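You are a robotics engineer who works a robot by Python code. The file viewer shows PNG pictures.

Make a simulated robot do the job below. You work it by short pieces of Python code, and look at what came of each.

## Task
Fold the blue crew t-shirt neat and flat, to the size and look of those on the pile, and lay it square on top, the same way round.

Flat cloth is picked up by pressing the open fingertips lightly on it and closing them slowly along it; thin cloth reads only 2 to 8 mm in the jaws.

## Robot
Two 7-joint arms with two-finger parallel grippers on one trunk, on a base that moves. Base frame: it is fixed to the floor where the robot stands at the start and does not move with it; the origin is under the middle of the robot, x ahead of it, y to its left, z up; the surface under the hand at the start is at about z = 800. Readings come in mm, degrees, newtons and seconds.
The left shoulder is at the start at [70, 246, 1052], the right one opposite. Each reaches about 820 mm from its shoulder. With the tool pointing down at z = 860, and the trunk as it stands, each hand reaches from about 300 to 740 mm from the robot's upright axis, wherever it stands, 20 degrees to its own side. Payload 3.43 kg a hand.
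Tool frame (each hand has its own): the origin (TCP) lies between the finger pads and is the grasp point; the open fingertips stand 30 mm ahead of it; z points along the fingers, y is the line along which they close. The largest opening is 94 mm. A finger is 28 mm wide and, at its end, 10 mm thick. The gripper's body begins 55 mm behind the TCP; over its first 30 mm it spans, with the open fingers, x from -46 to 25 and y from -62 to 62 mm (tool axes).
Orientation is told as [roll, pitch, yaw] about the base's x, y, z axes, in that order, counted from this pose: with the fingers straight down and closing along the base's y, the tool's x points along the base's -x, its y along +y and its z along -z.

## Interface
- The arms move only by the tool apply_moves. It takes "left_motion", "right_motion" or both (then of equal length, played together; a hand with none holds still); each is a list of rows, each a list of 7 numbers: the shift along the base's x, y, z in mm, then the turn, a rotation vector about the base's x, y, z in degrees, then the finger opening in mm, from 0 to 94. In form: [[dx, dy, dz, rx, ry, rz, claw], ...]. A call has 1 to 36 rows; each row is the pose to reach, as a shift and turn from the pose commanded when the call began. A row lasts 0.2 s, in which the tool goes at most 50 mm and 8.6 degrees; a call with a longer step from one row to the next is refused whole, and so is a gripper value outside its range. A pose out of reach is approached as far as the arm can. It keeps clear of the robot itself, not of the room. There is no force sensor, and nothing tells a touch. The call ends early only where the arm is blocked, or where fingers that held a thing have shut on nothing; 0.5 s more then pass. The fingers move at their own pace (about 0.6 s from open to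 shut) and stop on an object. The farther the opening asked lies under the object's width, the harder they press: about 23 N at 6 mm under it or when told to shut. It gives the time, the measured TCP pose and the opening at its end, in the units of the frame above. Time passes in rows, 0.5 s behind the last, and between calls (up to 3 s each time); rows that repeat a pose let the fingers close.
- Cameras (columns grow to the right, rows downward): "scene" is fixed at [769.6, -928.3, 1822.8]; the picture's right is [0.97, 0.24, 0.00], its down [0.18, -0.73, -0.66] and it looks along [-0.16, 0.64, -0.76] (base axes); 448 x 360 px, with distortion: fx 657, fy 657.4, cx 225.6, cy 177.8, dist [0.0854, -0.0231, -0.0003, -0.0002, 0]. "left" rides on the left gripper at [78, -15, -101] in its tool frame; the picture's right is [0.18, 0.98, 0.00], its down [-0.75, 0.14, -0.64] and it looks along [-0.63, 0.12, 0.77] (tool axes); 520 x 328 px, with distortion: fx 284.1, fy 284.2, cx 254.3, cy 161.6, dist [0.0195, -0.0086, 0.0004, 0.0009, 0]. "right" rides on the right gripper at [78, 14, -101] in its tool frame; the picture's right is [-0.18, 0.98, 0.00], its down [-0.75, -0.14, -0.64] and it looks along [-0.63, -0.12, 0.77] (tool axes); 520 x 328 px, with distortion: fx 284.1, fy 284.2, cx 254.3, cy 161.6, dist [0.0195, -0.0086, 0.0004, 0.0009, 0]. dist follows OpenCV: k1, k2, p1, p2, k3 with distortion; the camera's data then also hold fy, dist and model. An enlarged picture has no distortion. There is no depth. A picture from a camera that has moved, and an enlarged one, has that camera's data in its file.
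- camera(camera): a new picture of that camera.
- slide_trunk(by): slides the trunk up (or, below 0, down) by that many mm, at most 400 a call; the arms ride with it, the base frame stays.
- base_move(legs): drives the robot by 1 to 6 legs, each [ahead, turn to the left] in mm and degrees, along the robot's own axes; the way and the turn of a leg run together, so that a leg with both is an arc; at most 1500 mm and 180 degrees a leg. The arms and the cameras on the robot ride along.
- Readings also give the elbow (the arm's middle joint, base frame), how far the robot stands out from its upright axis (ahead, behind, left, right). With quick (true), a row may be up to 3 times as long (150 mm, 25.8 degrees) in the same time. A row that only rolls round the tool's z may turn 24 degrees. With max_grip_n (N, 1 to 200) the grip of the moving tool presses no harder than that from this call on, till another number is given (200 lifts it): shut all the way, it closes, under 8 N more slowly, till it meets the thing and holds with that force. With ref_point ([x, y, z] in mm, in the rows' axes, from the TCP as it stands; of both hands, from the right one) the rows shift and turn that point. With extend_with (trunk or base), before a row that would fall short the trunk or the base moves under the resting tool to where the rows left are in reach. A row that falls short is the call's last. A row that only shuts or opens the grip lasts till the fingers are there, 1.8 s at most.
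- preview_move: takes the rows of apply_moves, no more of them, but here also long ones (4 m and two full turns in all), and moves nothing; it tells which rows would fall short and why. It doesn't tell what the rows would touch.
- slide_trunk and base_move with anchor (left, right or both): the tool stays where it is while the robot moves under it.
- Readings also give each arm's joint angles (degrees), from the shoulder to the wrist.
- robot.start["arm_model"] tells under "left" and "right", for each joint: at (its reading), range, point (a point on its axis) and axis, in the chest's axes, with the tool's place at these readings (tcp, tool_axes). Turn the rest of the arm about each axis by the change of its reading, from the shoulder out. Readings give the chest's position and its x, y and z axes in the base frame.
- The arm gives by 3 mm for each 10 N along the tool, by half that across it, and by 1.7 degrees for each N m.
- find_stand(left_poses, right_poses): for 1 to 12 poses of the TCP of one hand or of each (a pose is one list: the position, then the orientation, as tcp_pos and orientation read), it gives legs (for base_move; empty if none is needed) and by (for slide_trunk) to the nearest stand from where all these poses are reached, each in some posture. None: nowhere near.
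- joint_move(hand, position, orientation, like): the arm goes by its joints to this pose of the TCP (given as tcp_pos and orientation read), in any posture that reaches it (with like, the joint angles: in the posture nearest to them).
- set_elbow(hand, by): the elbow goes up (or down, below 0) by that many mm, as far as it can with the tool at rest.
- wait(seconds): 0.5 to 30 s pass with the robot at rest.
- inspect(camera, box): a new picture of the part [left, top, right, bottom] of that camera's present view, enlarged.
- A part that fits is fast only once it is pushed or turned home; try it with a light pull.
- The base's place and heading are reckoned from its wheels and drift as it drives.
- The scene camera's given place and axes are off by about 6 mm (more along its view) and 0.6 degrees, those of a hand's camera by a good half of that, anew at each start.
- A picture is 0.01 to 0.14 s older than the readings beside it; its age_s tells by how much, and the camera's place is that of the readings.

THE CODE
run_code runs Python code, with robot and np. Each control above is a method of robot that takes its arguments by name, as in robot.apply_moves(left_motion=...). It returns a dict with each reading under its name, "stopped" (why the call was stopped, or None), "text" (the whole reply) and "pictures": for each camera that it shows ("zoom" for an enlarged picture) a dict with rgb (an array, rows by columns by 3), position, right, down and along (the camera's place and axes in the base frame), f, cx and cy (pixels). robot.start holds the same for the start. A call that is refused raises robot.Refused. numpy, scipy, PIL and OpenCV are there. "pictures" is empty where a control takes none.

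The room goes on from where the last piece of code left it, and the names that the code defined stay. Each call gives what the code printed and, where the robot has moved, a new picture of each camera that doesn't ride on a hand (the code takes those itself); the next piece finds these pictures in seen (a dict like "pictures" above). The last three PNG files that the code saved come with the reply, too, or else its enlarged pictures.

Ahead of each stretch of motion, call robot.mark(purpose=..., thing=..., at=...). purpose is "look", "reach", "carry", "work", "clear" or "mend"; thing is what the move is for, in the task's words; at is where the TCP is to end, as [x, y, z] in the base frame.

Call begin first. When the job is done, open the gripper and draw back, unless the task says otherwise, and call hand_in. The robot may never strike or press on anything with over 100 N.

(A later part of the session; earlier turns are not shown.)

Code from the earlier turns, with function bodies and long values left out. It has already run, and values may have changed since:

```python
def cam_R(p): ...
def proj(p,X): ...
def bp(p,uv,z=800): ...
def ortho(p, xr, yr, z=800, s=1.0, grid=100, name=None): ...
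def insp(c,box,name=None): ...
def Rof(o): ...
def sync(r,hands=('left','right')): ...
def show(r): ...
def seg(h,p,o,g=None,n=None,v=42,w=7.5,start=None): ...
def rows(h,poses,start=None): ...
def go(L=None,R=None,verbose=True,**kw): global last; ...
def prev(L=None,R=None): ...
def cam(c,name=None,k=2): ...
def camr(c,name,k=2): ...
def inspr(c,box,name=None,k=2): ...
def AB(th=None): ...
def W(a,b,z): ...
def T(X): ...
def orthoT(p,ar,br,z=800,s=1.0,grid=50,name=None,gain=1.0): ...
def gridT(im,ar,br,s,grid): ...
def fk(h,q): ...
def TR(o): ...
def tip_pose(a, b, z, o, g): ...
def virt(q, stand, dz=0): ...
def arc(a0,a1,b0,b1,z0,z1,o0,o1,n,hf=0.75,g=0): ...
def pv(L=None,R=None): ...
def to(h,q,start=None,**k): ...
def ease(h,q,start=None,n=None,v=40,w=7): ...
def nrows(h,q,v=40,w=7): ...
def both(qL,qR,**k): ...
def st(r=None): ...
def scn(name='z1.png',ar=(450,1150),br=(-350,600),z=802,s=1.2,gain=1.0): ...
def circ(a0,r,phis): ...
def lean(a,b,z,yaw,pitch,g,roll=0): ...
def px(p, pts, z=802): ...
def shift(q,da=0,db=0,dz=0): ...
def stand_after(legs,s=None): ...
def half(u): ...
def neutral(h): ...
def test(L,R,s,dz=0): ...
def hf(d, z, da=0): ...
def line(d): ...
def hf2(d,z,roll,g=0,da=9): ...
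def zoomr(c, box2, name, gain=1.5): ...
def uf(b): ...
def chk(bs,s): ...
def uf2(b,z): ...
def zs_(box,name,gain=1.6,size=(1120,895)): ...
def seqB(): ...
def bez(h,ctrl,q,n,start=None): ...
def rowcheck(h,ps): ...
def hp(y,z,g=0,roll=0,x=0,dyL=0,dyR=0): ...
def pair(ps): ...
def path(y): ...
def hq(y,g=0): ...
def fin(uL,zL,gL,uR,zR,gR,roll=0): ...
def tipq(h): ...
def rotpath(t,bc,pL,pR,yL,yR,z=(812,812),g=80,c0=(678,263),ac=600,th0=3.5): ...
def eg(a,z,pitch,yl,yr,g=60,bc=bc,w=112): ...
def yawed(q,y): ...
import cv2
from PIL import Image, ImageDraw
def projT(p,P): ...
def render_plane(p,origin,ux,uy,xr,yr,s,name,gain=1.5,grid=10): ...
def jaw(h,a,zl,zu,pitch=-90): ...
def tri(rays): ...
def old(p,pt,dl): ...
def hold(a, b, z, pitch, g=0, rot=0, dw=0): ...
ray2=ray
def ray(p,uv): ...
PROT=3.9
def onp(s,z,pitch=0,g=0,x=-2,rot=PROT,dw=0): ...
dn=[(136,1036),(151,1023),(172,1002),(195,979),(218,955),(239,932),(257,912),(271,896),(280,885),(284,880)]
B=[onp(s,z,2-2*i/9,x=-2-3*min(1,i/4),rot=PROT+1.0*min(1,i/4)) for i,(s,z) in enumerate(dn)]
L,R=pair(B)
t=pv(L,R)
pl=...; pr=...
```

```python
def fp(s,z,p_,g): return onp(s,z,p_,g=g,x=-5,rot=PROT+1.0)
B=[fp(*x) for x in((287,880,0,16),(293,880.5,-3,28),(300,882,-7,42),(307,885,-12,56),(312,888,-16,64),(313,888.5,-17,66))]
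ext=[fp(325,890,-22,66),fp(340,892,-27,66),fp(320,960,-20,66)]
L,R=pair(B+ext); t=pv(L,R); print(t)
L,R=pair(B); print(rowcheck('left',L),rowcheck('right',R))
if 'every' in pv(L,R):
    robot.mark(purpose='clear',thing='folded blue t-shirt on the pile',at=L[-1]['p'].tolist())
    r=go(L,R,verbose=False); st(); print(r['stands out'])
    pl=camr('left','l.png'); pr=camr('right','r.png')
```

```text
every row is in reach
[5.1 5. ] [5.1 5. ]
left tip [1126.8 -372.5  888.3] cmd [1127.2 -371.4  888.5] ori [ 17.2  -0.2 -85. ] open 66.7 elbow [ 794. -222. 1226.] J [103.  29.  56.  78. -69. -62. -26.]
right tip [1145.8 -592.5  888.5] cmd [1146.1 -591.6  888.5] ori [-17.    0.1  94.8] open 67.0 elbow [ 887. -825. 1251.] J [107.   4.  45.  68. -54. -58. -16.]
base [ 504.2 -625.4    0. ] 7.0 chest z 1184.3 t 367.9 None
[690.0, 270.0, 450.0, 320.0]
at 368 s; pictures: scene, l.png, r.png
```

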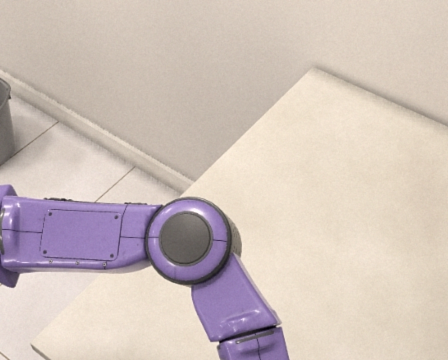

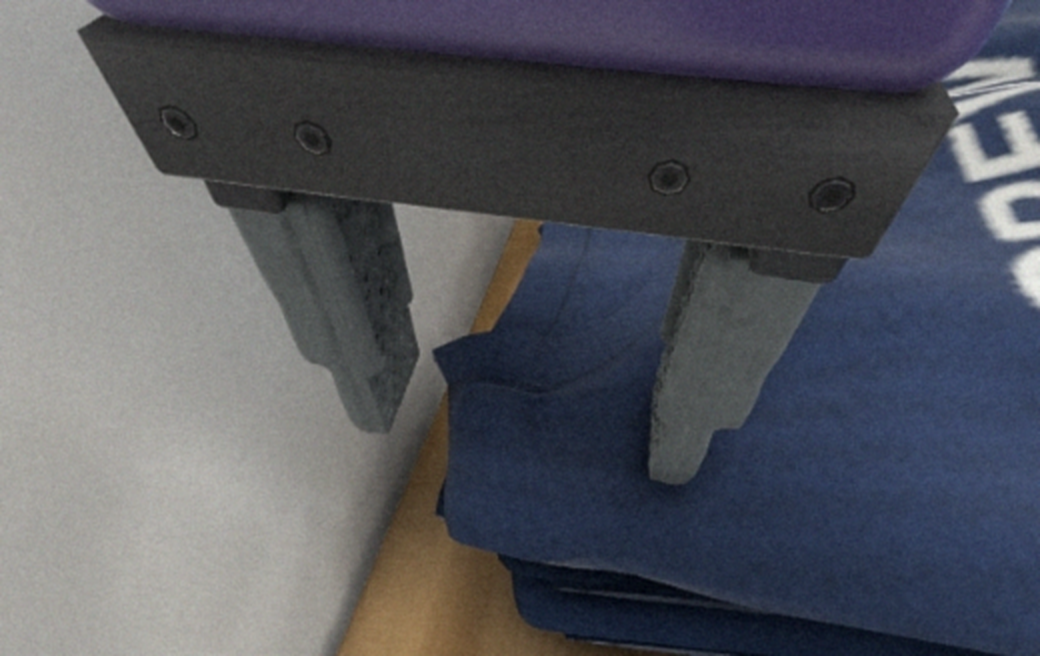

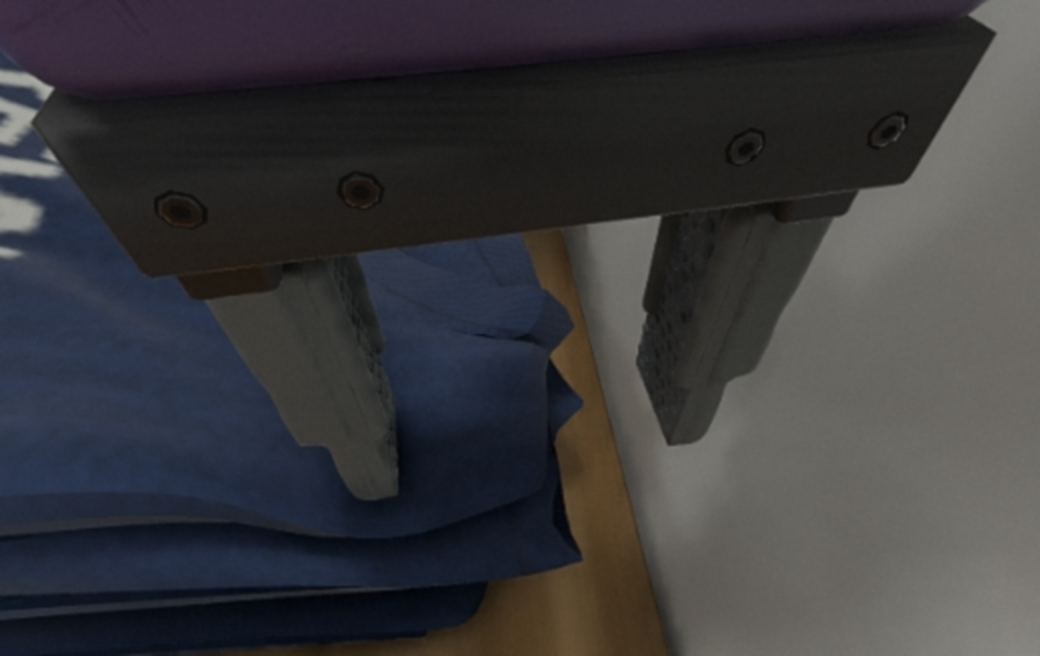

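```python
up=[(312,895,-17,68),(308,912,-16,72),(300,940,-14,78),(287,974,-12,84),(270,1010,-10,90),(251,1046,-8,94),(231,1080,-6,94),(212,1110,-4,94),(197,1133,-2,94),(188,1146,-1,94),(185,1150,0,94)]
B=[fp(*x) for x in up]
L,R=pair(B); t=pv(L,R); print(t,rowcheck('left',L),rowcheck('right',R))
if 'every' in t:
    robot.mark(purpose='clear',thing='folded blue t-shirt on the pile',at=L[-1]['p'].tolist())
    r=go(L,R,verbose=False); st(); print(r['stands out'])
    pl=camr('left','l.png'); pr=camr('right','r.png')
```

```text
every row is in reach [40.4  2. ] [40.4  2. ]
left tip [ 999.4 -380.8 1150.5] cmd [ 999.5 -380.1 1150. ] ori [  0.2   0.  -85. ] open 93.7 elbow [ 715. -202. 1351.] J [ 135.   36.   59.   89.  -19. -110.  -13.]
right tip [1018.4 -601.2 1150.6] cmd [1018.4 -600.3 1150. ] ori [-0.4 -0.1 95. ] open 93.7 elbow [ 818. -873. 1382.] J [ 137.   12.   57.   79.  -11. -101.   -6.]
base [ 504.2 -625.4    0. ] 7.0 chest z 1183.5 t 370.7 None
[580.0, 270.0, 470.0, 360.0]
at 371 s; pictures: scene, l.png, r.png
```

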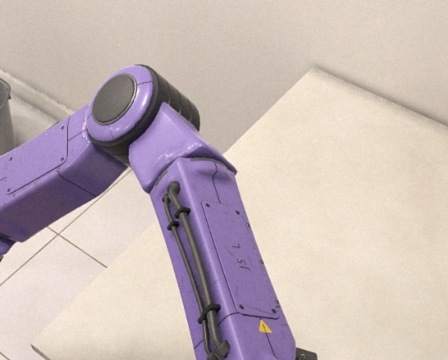

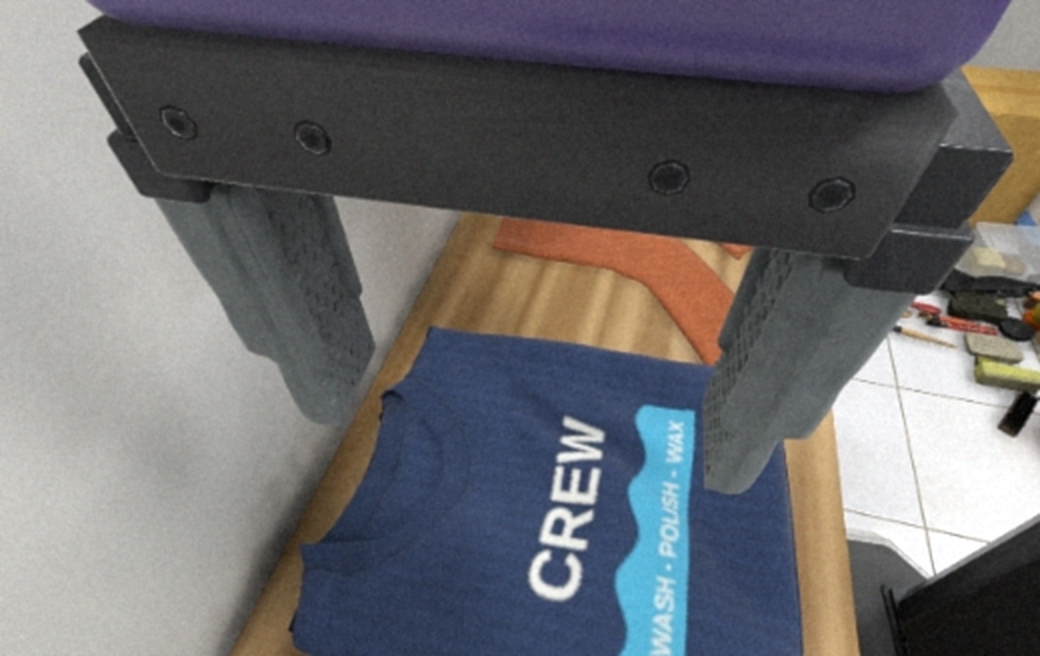

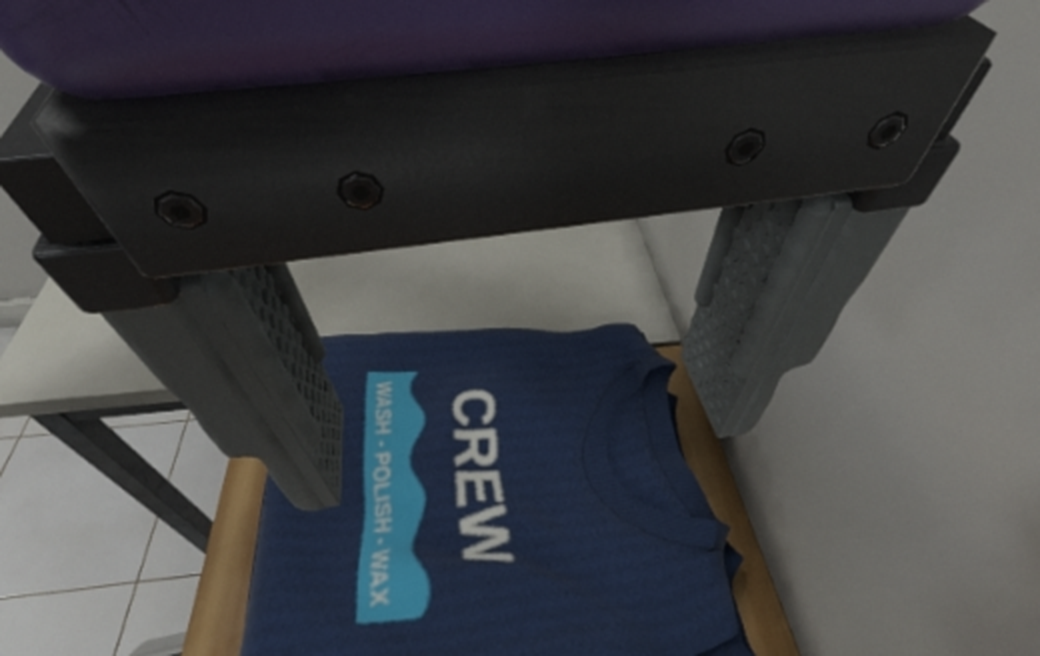

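```python
for nm,a_,b_ in (('banner R near',(696,411),(356,623)),('W top',(568,418),(513,561)),('W bottom',(606,424),(464,560)),('C left',(556,602),(474,390)),('L collar tip',(301,545),(675,366)),('R collar tip',(397,392),(728,528)),('front neck',(470,465),(583,448))):
    print(nm,tri([ray2(pl,a_),ray2(pr,b_)]))
def over(p,name,gain):
    render_plane(p,(0,0,868),(0,-1,0),(1,0,0),(290,720),(780,1220),2.2,name,gain,grid=20)
    im=Image.open(name); d=ImageDraw.Draw(im)
    P=[(1143,-337),(1175,-403),(1165,-470),(1186,-548),(1162,-615),(836,-637),(824,-497),(820,-356),(1143,-337)]
    d.line([((-b-290)*2.2,(1220-a)*2.2) for a,b in P],fill=(0,255,0),width=1); im.save(name)
over(pl,'l.png',1.4); over(pr,'r.png',2.4)
zoomr('right',[230,300,790,656],'z1.png',gain=2.4)
```

```text
banner R near (array([ 914.1, -577.9,  886.1]), np.float64(1.6))
W top (array([1014.3, -547.6,  879.1]), np.float64(0.4))
W bottom (array([ 982.3, -546. ,  886.4]), np.float64(1.3))
C left (array([ 991.4, -407.5,  884.9]), np.float64(1.0))
L collar tip (array([1168.7, -396.9,  882.7]), np.float64(1.0))
R collar tip (array([1167.2, -538. ,  872.8]), np.float64(3.8))
front neck (array([1072.6, -477.4,  899.5]), np.float64(0.3))
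at 371 s; pictures: l.png, r.png, z1.png
```

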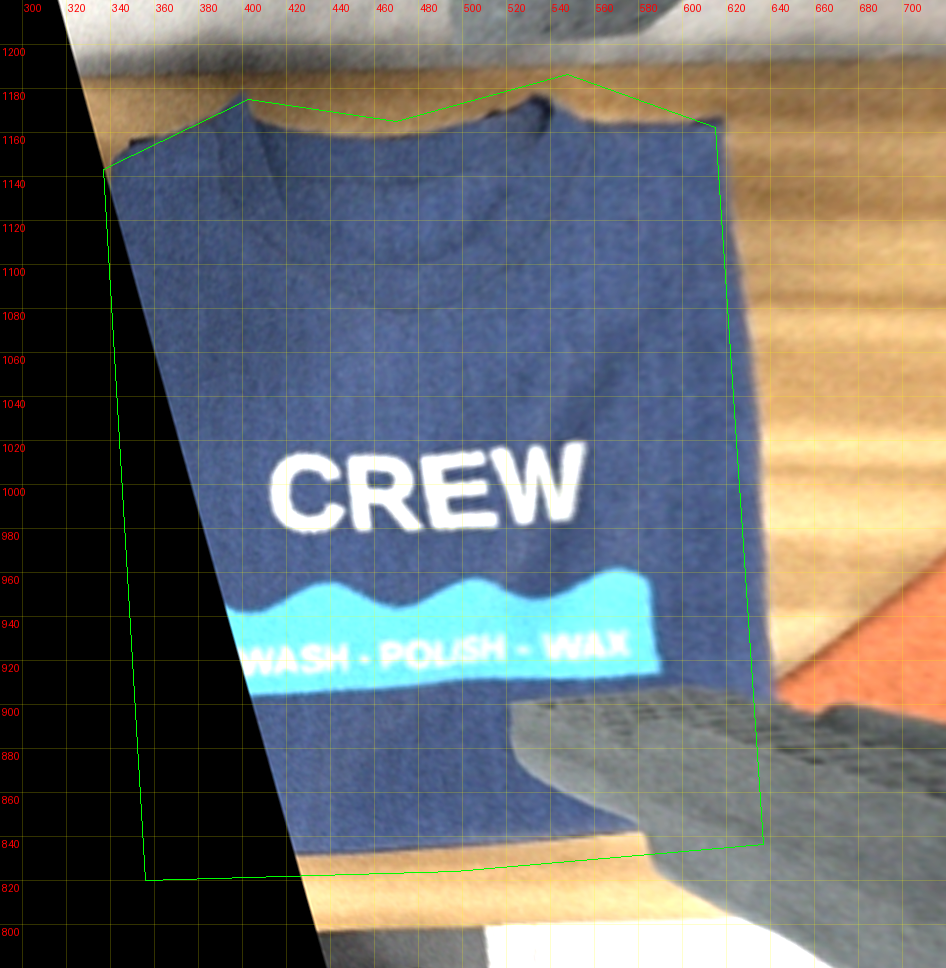

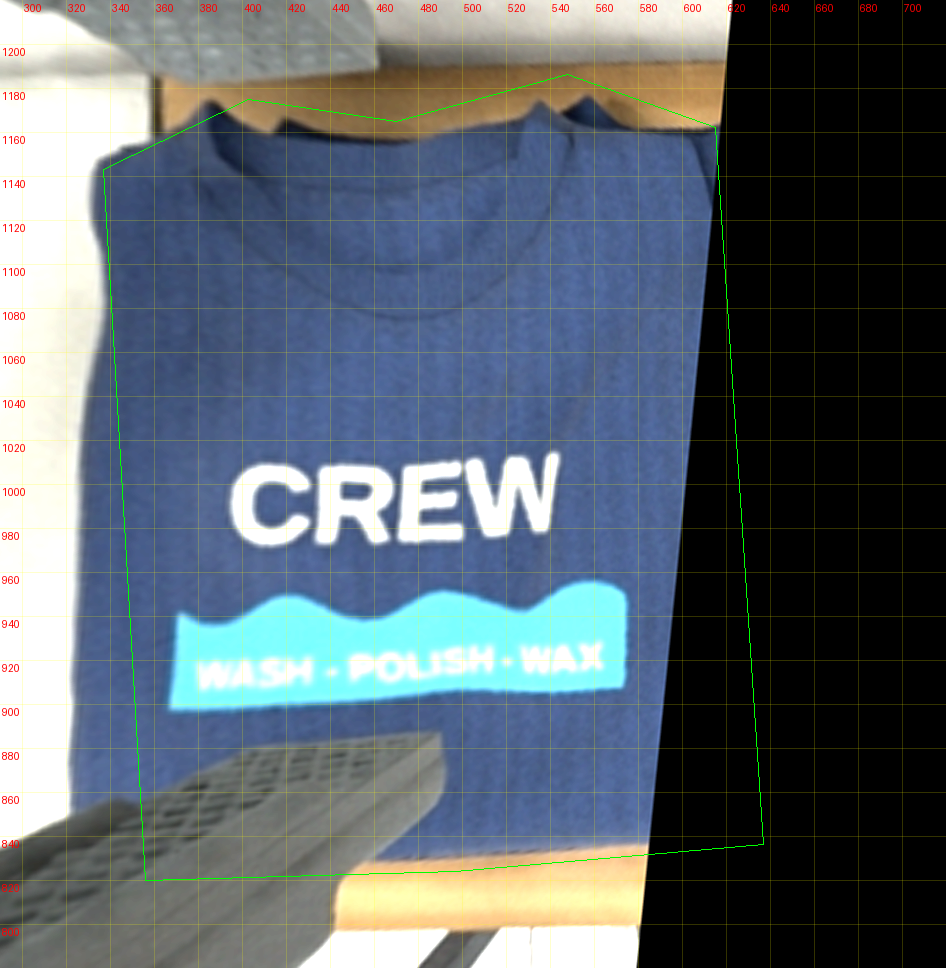

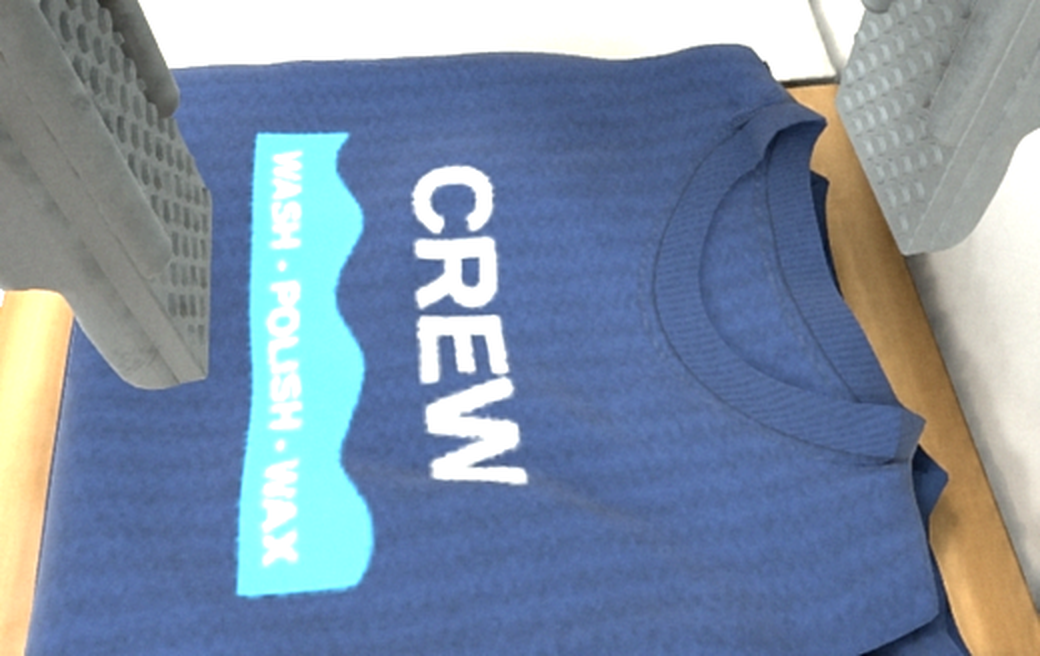

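```python
from scipy import ndimage as ndi
def grab(c,boxes): return [robot.inspect(camera=c,box=b)['pictures']['zoom'] for b in boxes]
def mosaic(ps,A,B,z):
    P=np.stack([A,B,np.full_like(A,z) if np.isscalar(z) else z],-1); out=np.full(A.shape,np.nan,'f4')
    for p in ps:
        u,v=projT(p,P); u=u.reshape(A.shape).astype('f4'); v=v.reshape(A.shape).astype('f4')
        g=p.setdefault('_g',np.log(p['rgb'].astype('f4').mean(-1)+4))
        im=cv2.remap(g,u,v,cv2.INTER_LINEAR); ok=(u>1)&(v>1)&(u<g.shape[1]-2)&(v<g.shape[0]-2)
        out=np.where(ok&np.isnan(out),im,out)
    return out
def sweep(ZL,ZR,ar=(820,1180),br=(-640,-330),zs=np.arange(845,910,1.0),res=0.7,win=9):
    A,B=np.meshgrid(np.arange(ar[1],ar[0],-res),np.arange(br[1],br[0],-res),indexing='ij')
    sc=[]
    for z in zs:
        l=mosaic(ZL,A,B,z); r_=mosaic(ZR,A,B,z); ok=~(np.isnan(l)|np.isnan(r_))
        l=np.nan_to_num(l,nan=4); r_=np.nan_to_num(r_,nan=3.5)
        hp_=lambda x: ndi.gaussian_filter(x,1.0)-ndi.gaussian_filter(x,5)
        l=np.clip(hp_(l),-.05,.05)*ok; r_=np.clip(hp_(r_),-.05,.05)*ok; G=lambda x: ndi.gaussian_filter(x,win/res)
        sc.append(G(l*r_)/np.sqrt(G(l*l)*G(r_*r_)+1e-12))
    sc=np.array(sc); return A,B,zs[sc.argmax(0)],sc.max(0)
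ZL=grab('left',[[110,0,250,90],[240,0,380,90],[110,80,250,170],[240,80,380,170]])
ZR=grab('right',[[140,0,280,90],[270,0,410,90],[140,80,280,170],[270,80,410,170]])
A,B,Z,C=sweep(ZL,ZR)
def table(A,B,Z,C):
    bs=np.arange(-350,-631,-25); print('   a\\b',' '.join('%5d'%b for b in bs))
    for a in range(1160,829,-25):
        i=np.argmin(abs(A[:,0]-a)); print('%6d'%a,' '.join(('%5d'%Z[i,np.argmin(abs(B[0]-b))] if C[i,np.argmin(abs(B[0]-b))]>0.4 else '    .') for b in bs))
table(A,B,Z,C)
Image.fromarray(np.where((C>0.35)[...,None],cv2.applyColorMap(np.clip((Z-850)*5,0,255).astype('u1'),cv2.COLORMAP_JET)[...,::-1],0).astype('u1')).resize((Z.shape[1]*2,Z.shape[0]*2)).save('z2.png')
```

```text
a\b  -350  -375  -400  -425  -450  -475  -500  -525  -550  -575  -600  -625
  1160   909     .   880   862   870   882   848     .     .     .   909   905
  1135     .     .   851     .     .     .     .     .     .     .     .   899
  1110   891   865   878   878   881     .     .   898   861   847   896   899
  1085   901     .   865     .   881     .     .     .   862     .     .   909
  1060   907     .     .     .     .     .     .   899   889     .     .   899
  1035   869     .   857   909     .     .     .     .     .     .     .   905
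  1010   876     .     .     .     .     .     .     .   880   884   857   909
   985     .   848   888     .   885     .     .     .   880     .   845   874
   960     .     .     .     .   900     .     .     .   869     .     .     .
   935     .   893     .     .   895     .     .     .     .   882   858     .
   910     .     .     .     .     .     .     .     .     .     .     .     .
   885     .     .     .     .     .     .     .     .     .     .     .     .
   860     .     .     .     .     .     .     .     .     .     .     .     .
   835     .     .     .     .     .     .     .     .   909     .     .     .
at 371 s; pictures: z2.png
```

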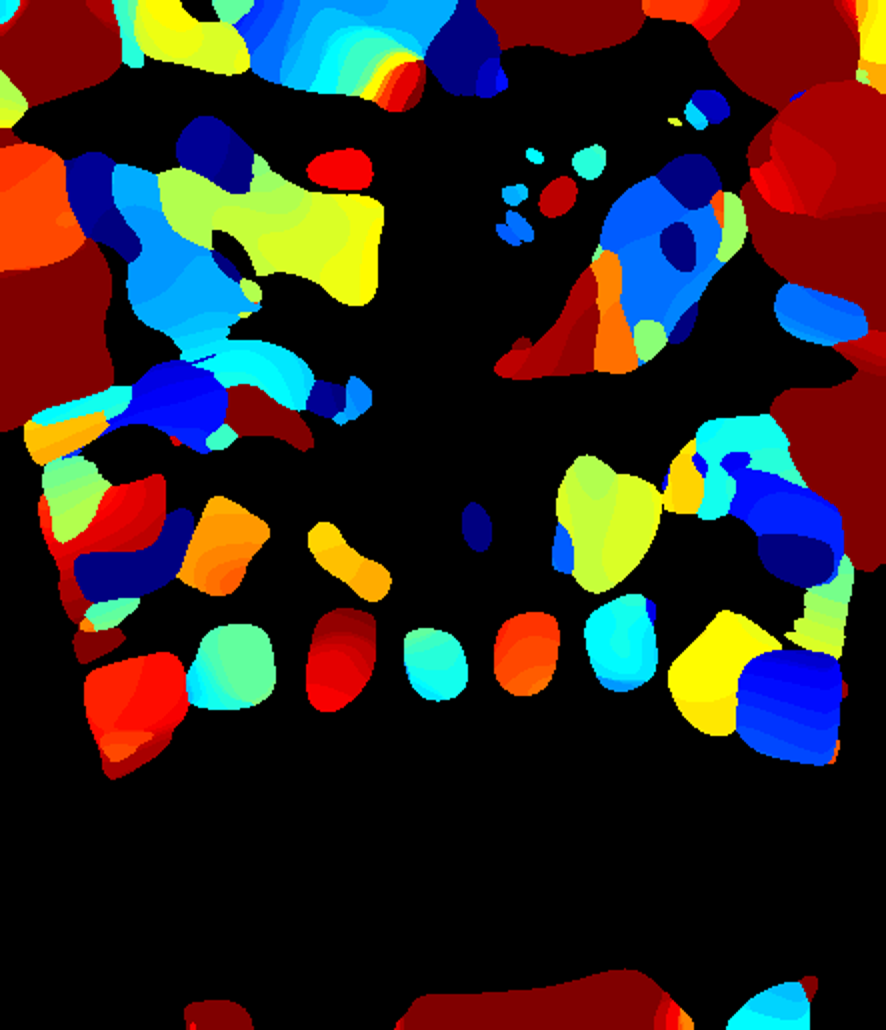

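```python
def sweep(ZL,ZR,ar=(820,1180),br=(-640,-330),zs=np.arange(845,910,1.0),res=0.7,win=8,offs=(4,5,6,7)):
    A,B=np.meshgrid(np.arange(ar[1],ar[0],-res),np.arange(br[1],br[0],-res),indexing='ij')
    hp_=lambda x: np.clip(ndi.gaussian_filter(x,1.0)-ndi.gaussian_filter(x,5),-.05,.05)
    G=lambda x: cv2.GaussianBlur(x,(0,0),win/res)
    sc=[]
    for z in zs:
        l=mosaic(ZL,A,B,z); r_=mosaic(ZR,A,B,z)
        okl=ndi.binary_erosion(~np.isnan(l),iterations=8); okr=ndi.binary_erosion(~np.isnan(r_),iterations=8)
        l=(hp_(np.nan_to_num(l,nan=4))*okl).astype('f4'); r_=(hp_(np.nan_to_num(r_,nan=3.5))*okr).astype('f4')
        ll=G(l*l); rr=G(r_*r_); s_=[]
        for o in offs:
            k=int(round(o/res)); s_.append(G(l*np.roll(r_,-k,0))/np.sqrt(ll*np.roll(rr,-k,0)+1e-10))
        sc.append(s_)
    sc=np.array(sc); m=sc.max(1)
    print('best offset share',np.bincount(sc.max(0).argmax(0)[m.max(0)>0.6],minlength=len(offs)))
    return A,B,zs[m.argmax(0)],m.max(0)
A,B,Z,C=sweep(ZL,ZR,offs=(3.5,4.2,4.9,5.6,6.3,7))
table(A,B,Z,C)
Image.fromarray(np.where((C>0.4)[...,None],cv2.applyColorMap(np.clip((Z-850)*5,0,255).astype('u1'),cv2.COLORMAP_JET)[...,::-1],0).astype('u1')).resize((Z.shape[1]*2,Z.shape[0]*2)).save('z2.png')
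zoomr('left',[270,300,830,656],'l.png',gain=1.8)
```

```text
best offset share [ 6080 26810 35803 19956  2405  2409]
   a\b  -350  -375  -400  -425  -450  -475  -500  -525  -550  -575  -600  -625
  1160   879   902     .     .   849   870   865     .     .     .   854     .
  1135     .     .   848   872   871   871   873   874   876   879     .     .
  1110     .   878   876   873   870   866   868   872   875   876   877     .
  1085     .   878   877   876   873   869   868   873   875   876     .     .
  1060   909   882   881   881   877   871   871   874   876     .     .     .
  1035     .   885   884   885   879   874     .     .     .   883     .     .
  1010     .     .   886   885   883   878   881   897   881   883     .     .
   985     .     .   887   887   885   883   885   899   881     .     .     .
   960     .     .   885   887   887   886   883   877   885   880     .     .
   935     .     .   888   888   885   882   874   875   883   882     .     .
   910     .     .   906   889   885   882   874   864   869   886     .     .
   885     .     .     .     .     .     .   846   849     .     .     .     .
   860     .     .     .     .     .     .   901   902   893     .     .     .
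   835     .     .     .     .     .   874   872   870   862   865     .     .
at 371 s; pictures: z2.png, l.png
```

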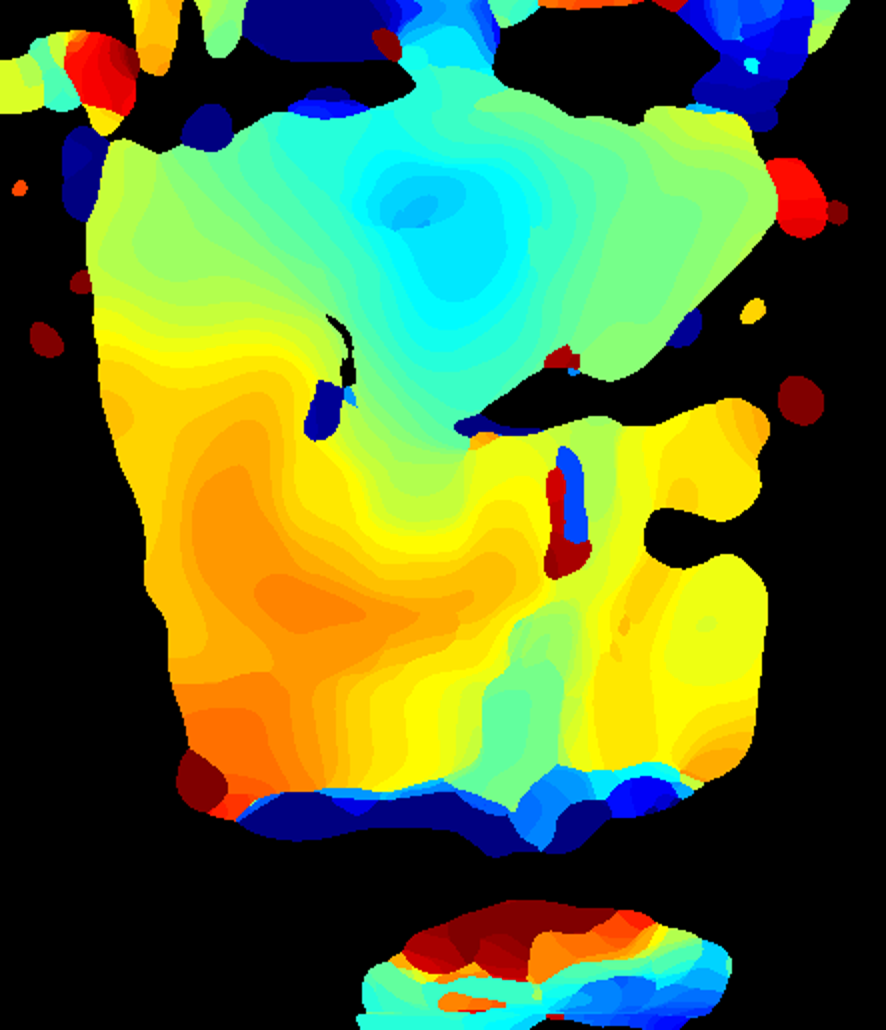

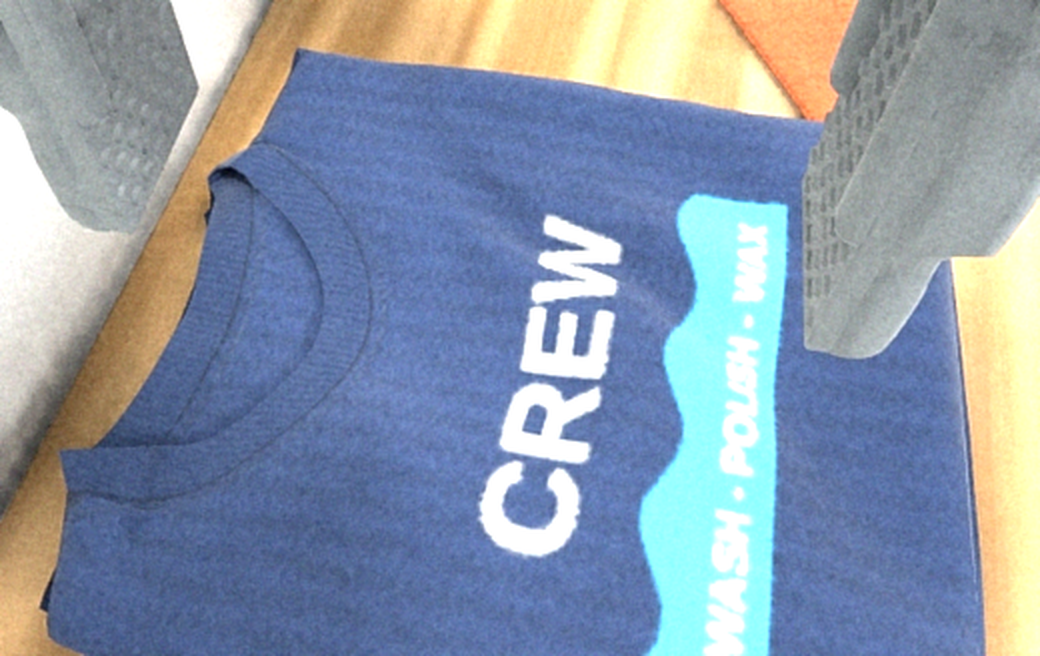

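```python
n=7; u=np.arange(1,n+1)/n; u=u-np.sin(2*np.pi*u)/(2*np.pi)*0.8
B=[onp(185-135*x,1150+45*x,0,g=94,x=-5-10*x,rot=PROT+1,dw=-12*x) for x in u]
L,R=pair(B); t=pv(L,R); print(t,rowcheck('left',L),rowcheck('right',R))
if 'every' in t:
    robot.mark(purpose='clear',thing='folded blue t-shirt on the pile',at=L[-1]['p'].tolist())
    r=go(L,R,verbose=False); st(); print(r['stands out'])
    pl=camr('left','l0.png'); pr=camr('right','r0.png')
    ZL=grab('left',[[110,0,250,90],[240,0,380,90],[110,80,250,170],[240,80,380,170]])
    ZR=grab('right',[[140,0,280,90],[270,0,410,90],[140,80,280,170],[270,80,410,170]])
    A,B,Z,C=sweep(ZL,ZR,ar=(815,1030),offs=(4.2,4.9,5.6,6.3)); 
    bs=np.arange(-350,-631,-25); print('   a\\b',' '.join('%5d'%b for b in bs))
    for a in range(960,829,-15):
        i=np.argmin(abs(A[:,0]-a)); print('%6d'%a,' '.join(('%5d'%Z[i,np.argmin(abs(B[0]-b))] if C[i,np.argmin(abs(B[0]-b))]>0.4 else '    .') for b in bs))
    zoomr('left',[240,220,800,656],'l.png',gain=1.5); zoomr('right',[240,240,800,656],'r.png',gain=2.2)
    over(pl,'a.png',1.4); over(pr,'b.png',2.4)
    ia,ib=Image.open('a.png'),Image.open('b.png'); im=Image.new('RGB',(ia.width*2,ia.height)); im.paste(ib,(0,0)); im.paste(ia,(ia.width,0))
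    zoomr('left',[240,220,800,656],'l.png',gain=1.5); zoomr('right',[240,240,800,656],'r.png',gain=2.2)
    im.resize((1400,int(1400*im.height/im.width))).save('z1.png')
```

```text
every row is in reach [36.4  0. ] [36.1  0. ]
left tip [ 866.4 -411.7 1195.1] cmd [ 866.5 -411.2 1195. ] ori [  0.2  -0.1 -85. ] open 93.7 elbow [ 635. -170. 1376.] J [ 154.   46.   60.  113.   -8. -114.    2.]
right tip [ 883.3 -608.1 1194.9] cmd [ 883.3 -607.5 1195. ] ori [-0.1  0.1 94.9] open 93.7 elbow [ 753. -918. 1428.] J [ 153.   20.   63.  102.   -2. -100.    6.]
base [ 504.2 -625.4    0. ] 7.0 chest z 1184.1 t 372.6 None
[440.0, 270.0, 510.0, 390.0]
best offset share [12656 48925  7921   886]
   a\b  -350  -375  -400  -425  -450  -475  -500  -525  -550  -575  -600  -625
   960     .     .   886   888   889   887   885   877   885   882     .     .
   945     .     .   887   888   887   885   883   877   884   882     .     .
   930     .     .   890   889   886   883   876   877   884   884     .     .
   915     .     .   890   889   886   883   876   877   884   886   894     .
   900     .     .   909   891   886   878   876   879   883   894   894     .
   885     .     .     .   890   846   876   878     .     .   895   895     .
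   870     .     .     .   887   880   878     .     .   893   897   897     .
   855     .     .     .   886   882   884   887   890   893   896   896     .
   840     .     .     .   885   883   849   852   854   852   855     .     .
at 373 s; pictures: scene, l.png, r.png, z1.png
```

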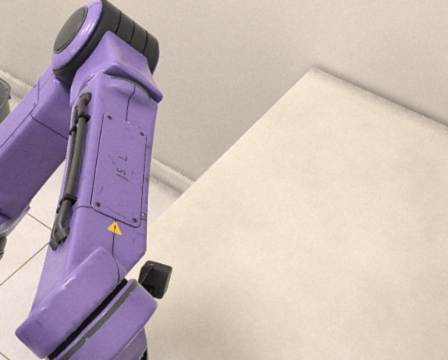

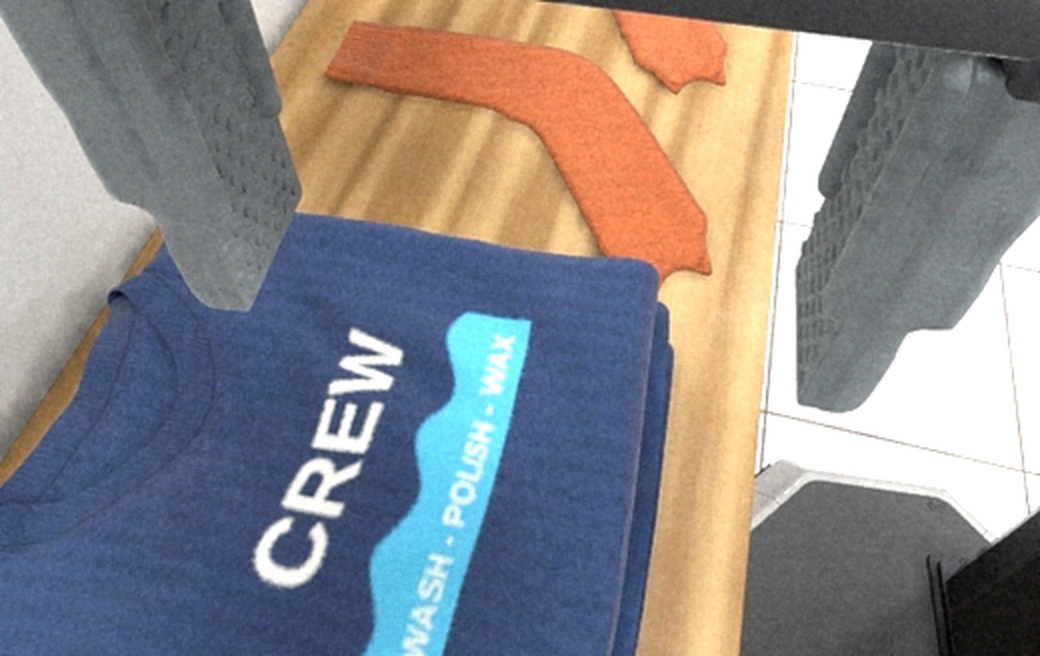

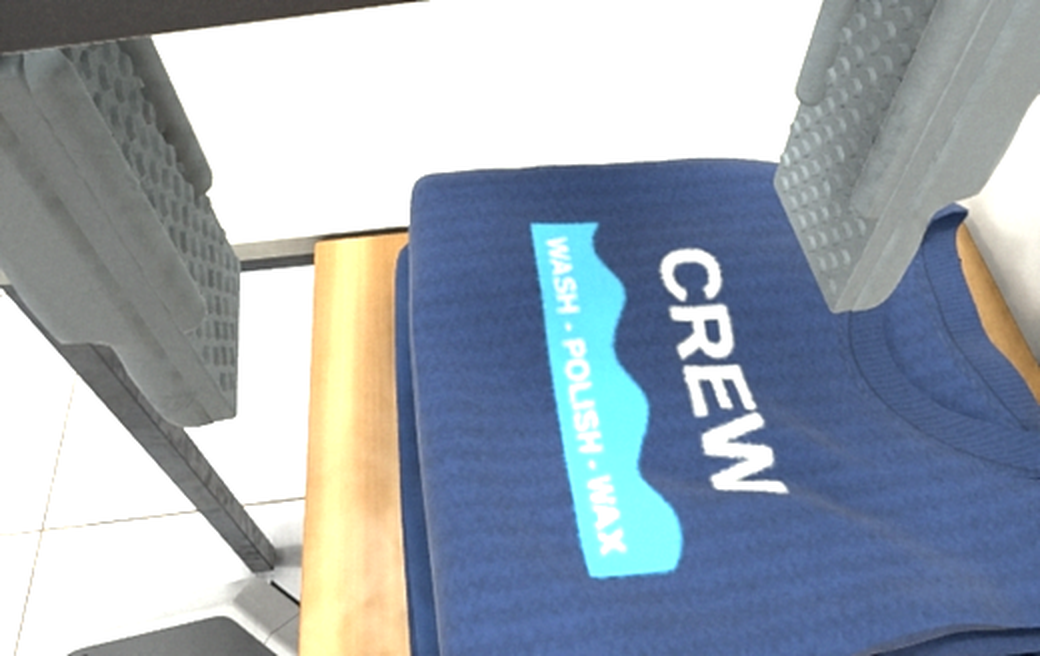

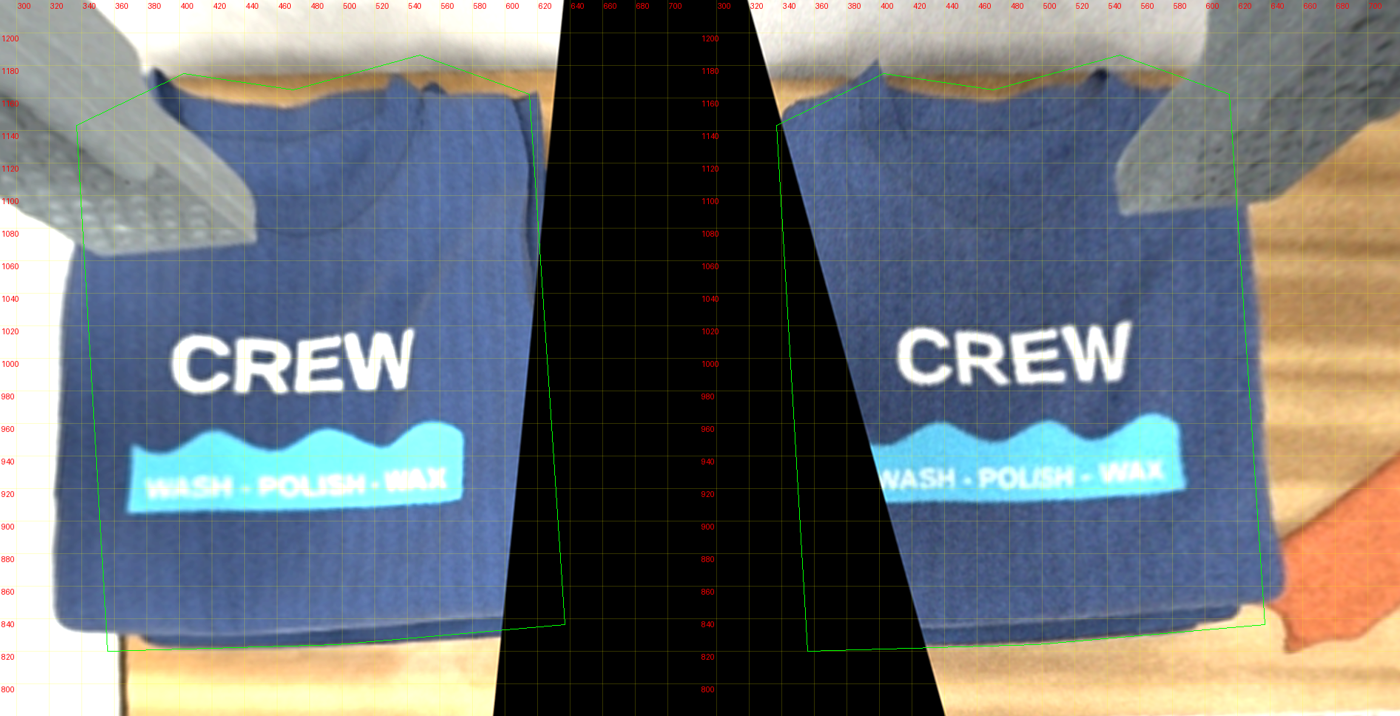

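```python
def pat(z,g,u): return onp(50-4*u,z,0,g=g,x=-15+22*u,rot=PROT+1-u,dw=-12+16*u)
zs=[1188,1166,1130,1088,1044,1000,960,928,905,890,879,871,866,864,864]
B=[pat(z,94-58*min(1,(i+1)/7),min(1,(i+1)/8)) for i,z in enumerate(zs)]
L,R=pair(B); t=pv(L,R); print(t,rowcheck('left',L),rowcheck('right',R))
if 'every' in t:
    robot.mark(purpose='work',thing='blue t-shirt: pat the fold flat',at=L[-1]['p'].tolist())
    r=go(L,R,verbose=False); st()
    pl=camr('left','l.png'); pr=camr('right','r.png')
```

```text
every row is in reach [44.3  0.1] [44.   0.1]
left tip [ 860.6 -374.4  868.1] cmd [ 861.6 -373.5  864. ] ori [  0.    0.1 -85.9] open 36.2 elbow [ 696. -127. 1243.] J [115.  55.  46. 128. -73. -74.  -4.]
right tip [ 877.2 -601.7  868. ] cmd [ 877.2 -601.9  864. ] ori [-0.1  0.  93.7] open 35.4 elbow [ 857. -834. 1328.] J [124.   5.  44. 115. -54. -49.  11.]
base [ 504.2 -625.4    0. ] 7.0 chest z 1184.8 t 376.1 None
at 378 s; pictures: scene, l.png, r.png
```

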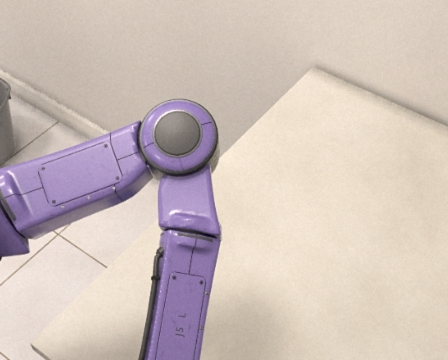

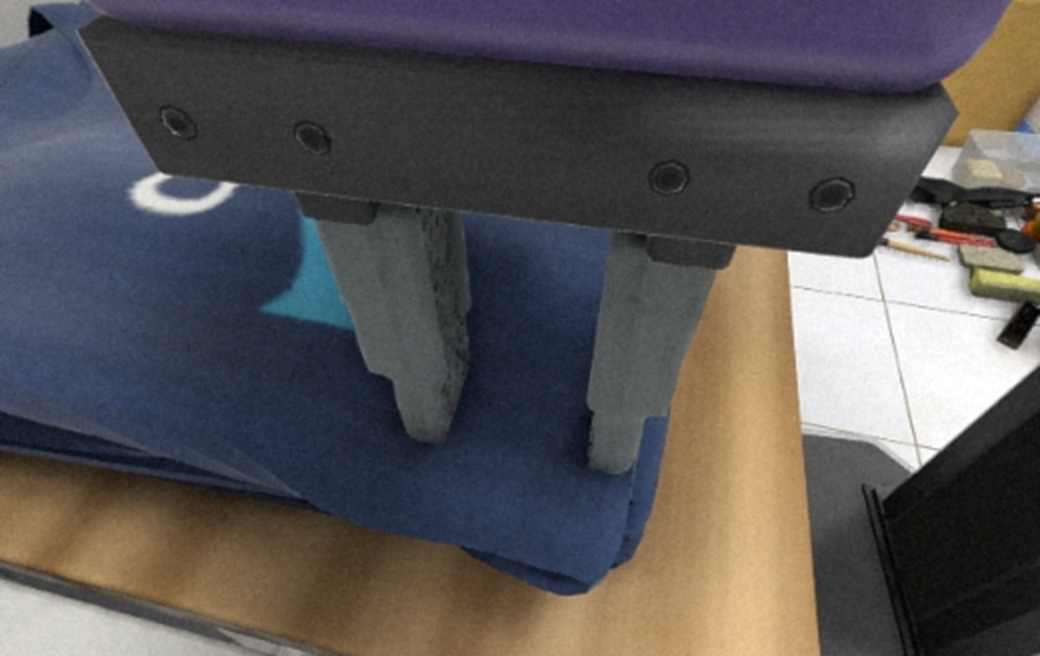

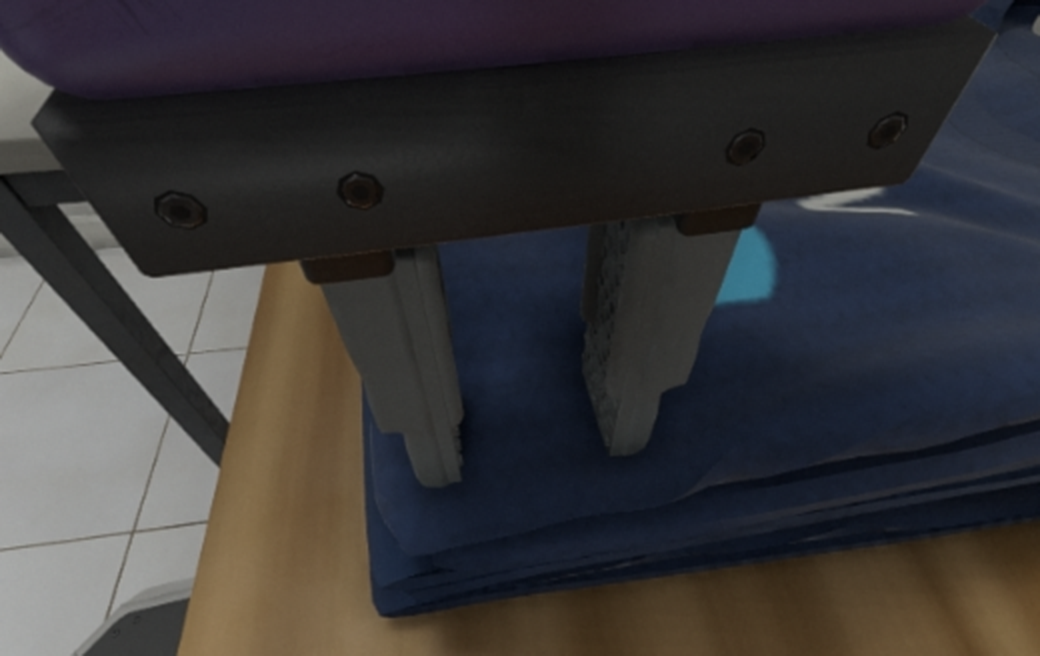

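```python
zs=[870,880,900,932,972,1016,1060,1104,1144,1176,1192,1195]
B=[pat(z,36+58*np.clip((i-2)/6,0,1),1-np.clip((i-2)/8,0,1)) for i,z in enumerate(zs)]
L,R=pair(B); t=pv(L,R); print(t,rowcheck('left',L),rowcheck('right',R))
if 'every' in t:
    robot.mark(purpose='clear',thing='folded blue t-shirt on the pile',at=L[-1]['p'].tolist())
    r=go(L,R,verbose=False); st()
    pl=camr('left','l0.png'); pr=camr('right','r0.png')
    ZL=grab('left',[[110,0,250,90],[240,0,380,90],[110,80,250,170],[240,80,380,170]])
    ZR=grab('right',[[140,0,280,90],[270,0,410,90],[140,80,280,170],[270,80,410,170]])
    A,B,Z,C=sweep(ZL,ZR,ar=(815,1060),offs=(4.2,4.9,5.6))
    bs=np.arange(-350,-631,-25); print('   a\\b',' '.join('%5d'%b for b in bs))
    for a in range(1020,829,-15):
        i=np.argmin(abs(A[:,0]-a)); print('%6d'%a,' '.join(('%5d'%Z[i,np.argmin(abs(B[0]-b))] if C[i,np.argmin(abs(B[0]-b))]>0.4 else '    .') for b in bs))
    over(pl,'a.png',1.4); over(pr,'b.png',2.4)
    ia,ib=Image.open('a.png'),Image.open('b.png'); im=Image.new('RGB',(ia.width*2,ia.height)); im.paste(ib,(0,0)); im.paste(ia,(ia.width,0))
    zoomr('left',[240,220,800,656],'l.png',gain=1.5); zoomr('right',[240,240,800,656],'r.png',gain=2.2)
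    im.resize((1400,int(1400*im.height/im.width))).save('z1.png')
```

```text
every row is in reach [44.3  0.1] [44.   0.1]
left tip [ 866.2 -412.  1195.2] cmd [ 866.5 -411.2 1195. ] ori [  0.1   0.2 -85.2] open 93.7 elbow [ 635. -171. 1377.] J [ 154.   45.   59.  113.   -7. -114.    2.]
right tip [ 883.3 -607.7 1195.1] cmd [ 883.3 -607.5 1195. ] ori [ 0.1  0.1 94.7] open 94.0 elbow [ 754. -917. 1428.] J [ 153.   20.   63.  102.   -2. -101.    7.]
base [ 504.2 -625.4    0. ] 7.0 chest z 1184.1 t 384.0 None
best offset share [26325 43513  6500]
   a\b  -350  -375  -400  -425  -450  -475  -500  -525  -550  -575  -600  -625
  1020     .   884   886   887   882   878   881   882   883   884   888     .
  1005     .   885   888   887   884   880   885   903   883   884   854     .
   990     .     .   888   888   885   882   886   858   883   884   885     .
   975     .     .   887   889   887   885   886   882   884   882   866     .
   960     .     .   886   889   889   888   885   880   886   880   868     .
   945     .     .   885   888   887   886   884   879   885   880   884     .
   930     .     .   889   890   885   883   876   878   884   881   884     .
   915     .     .   890   890   884   882   876   878   883   881   881     .
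   900     .     .   906   890   884   878   874   908   880   880   880     .
   885     .     .     .   888   881   876   875   877   882   882     .     .
   870     .     .     .   886     .     .   877   879   884   885   884     .
   855     .     .     .   885   882   880   881   882   884   885     .     .
   840     .     .     .   884   864   865   864   881   897   883     .     .
at 384 s; pictures: scene, l.png, r.png, z1.png
```

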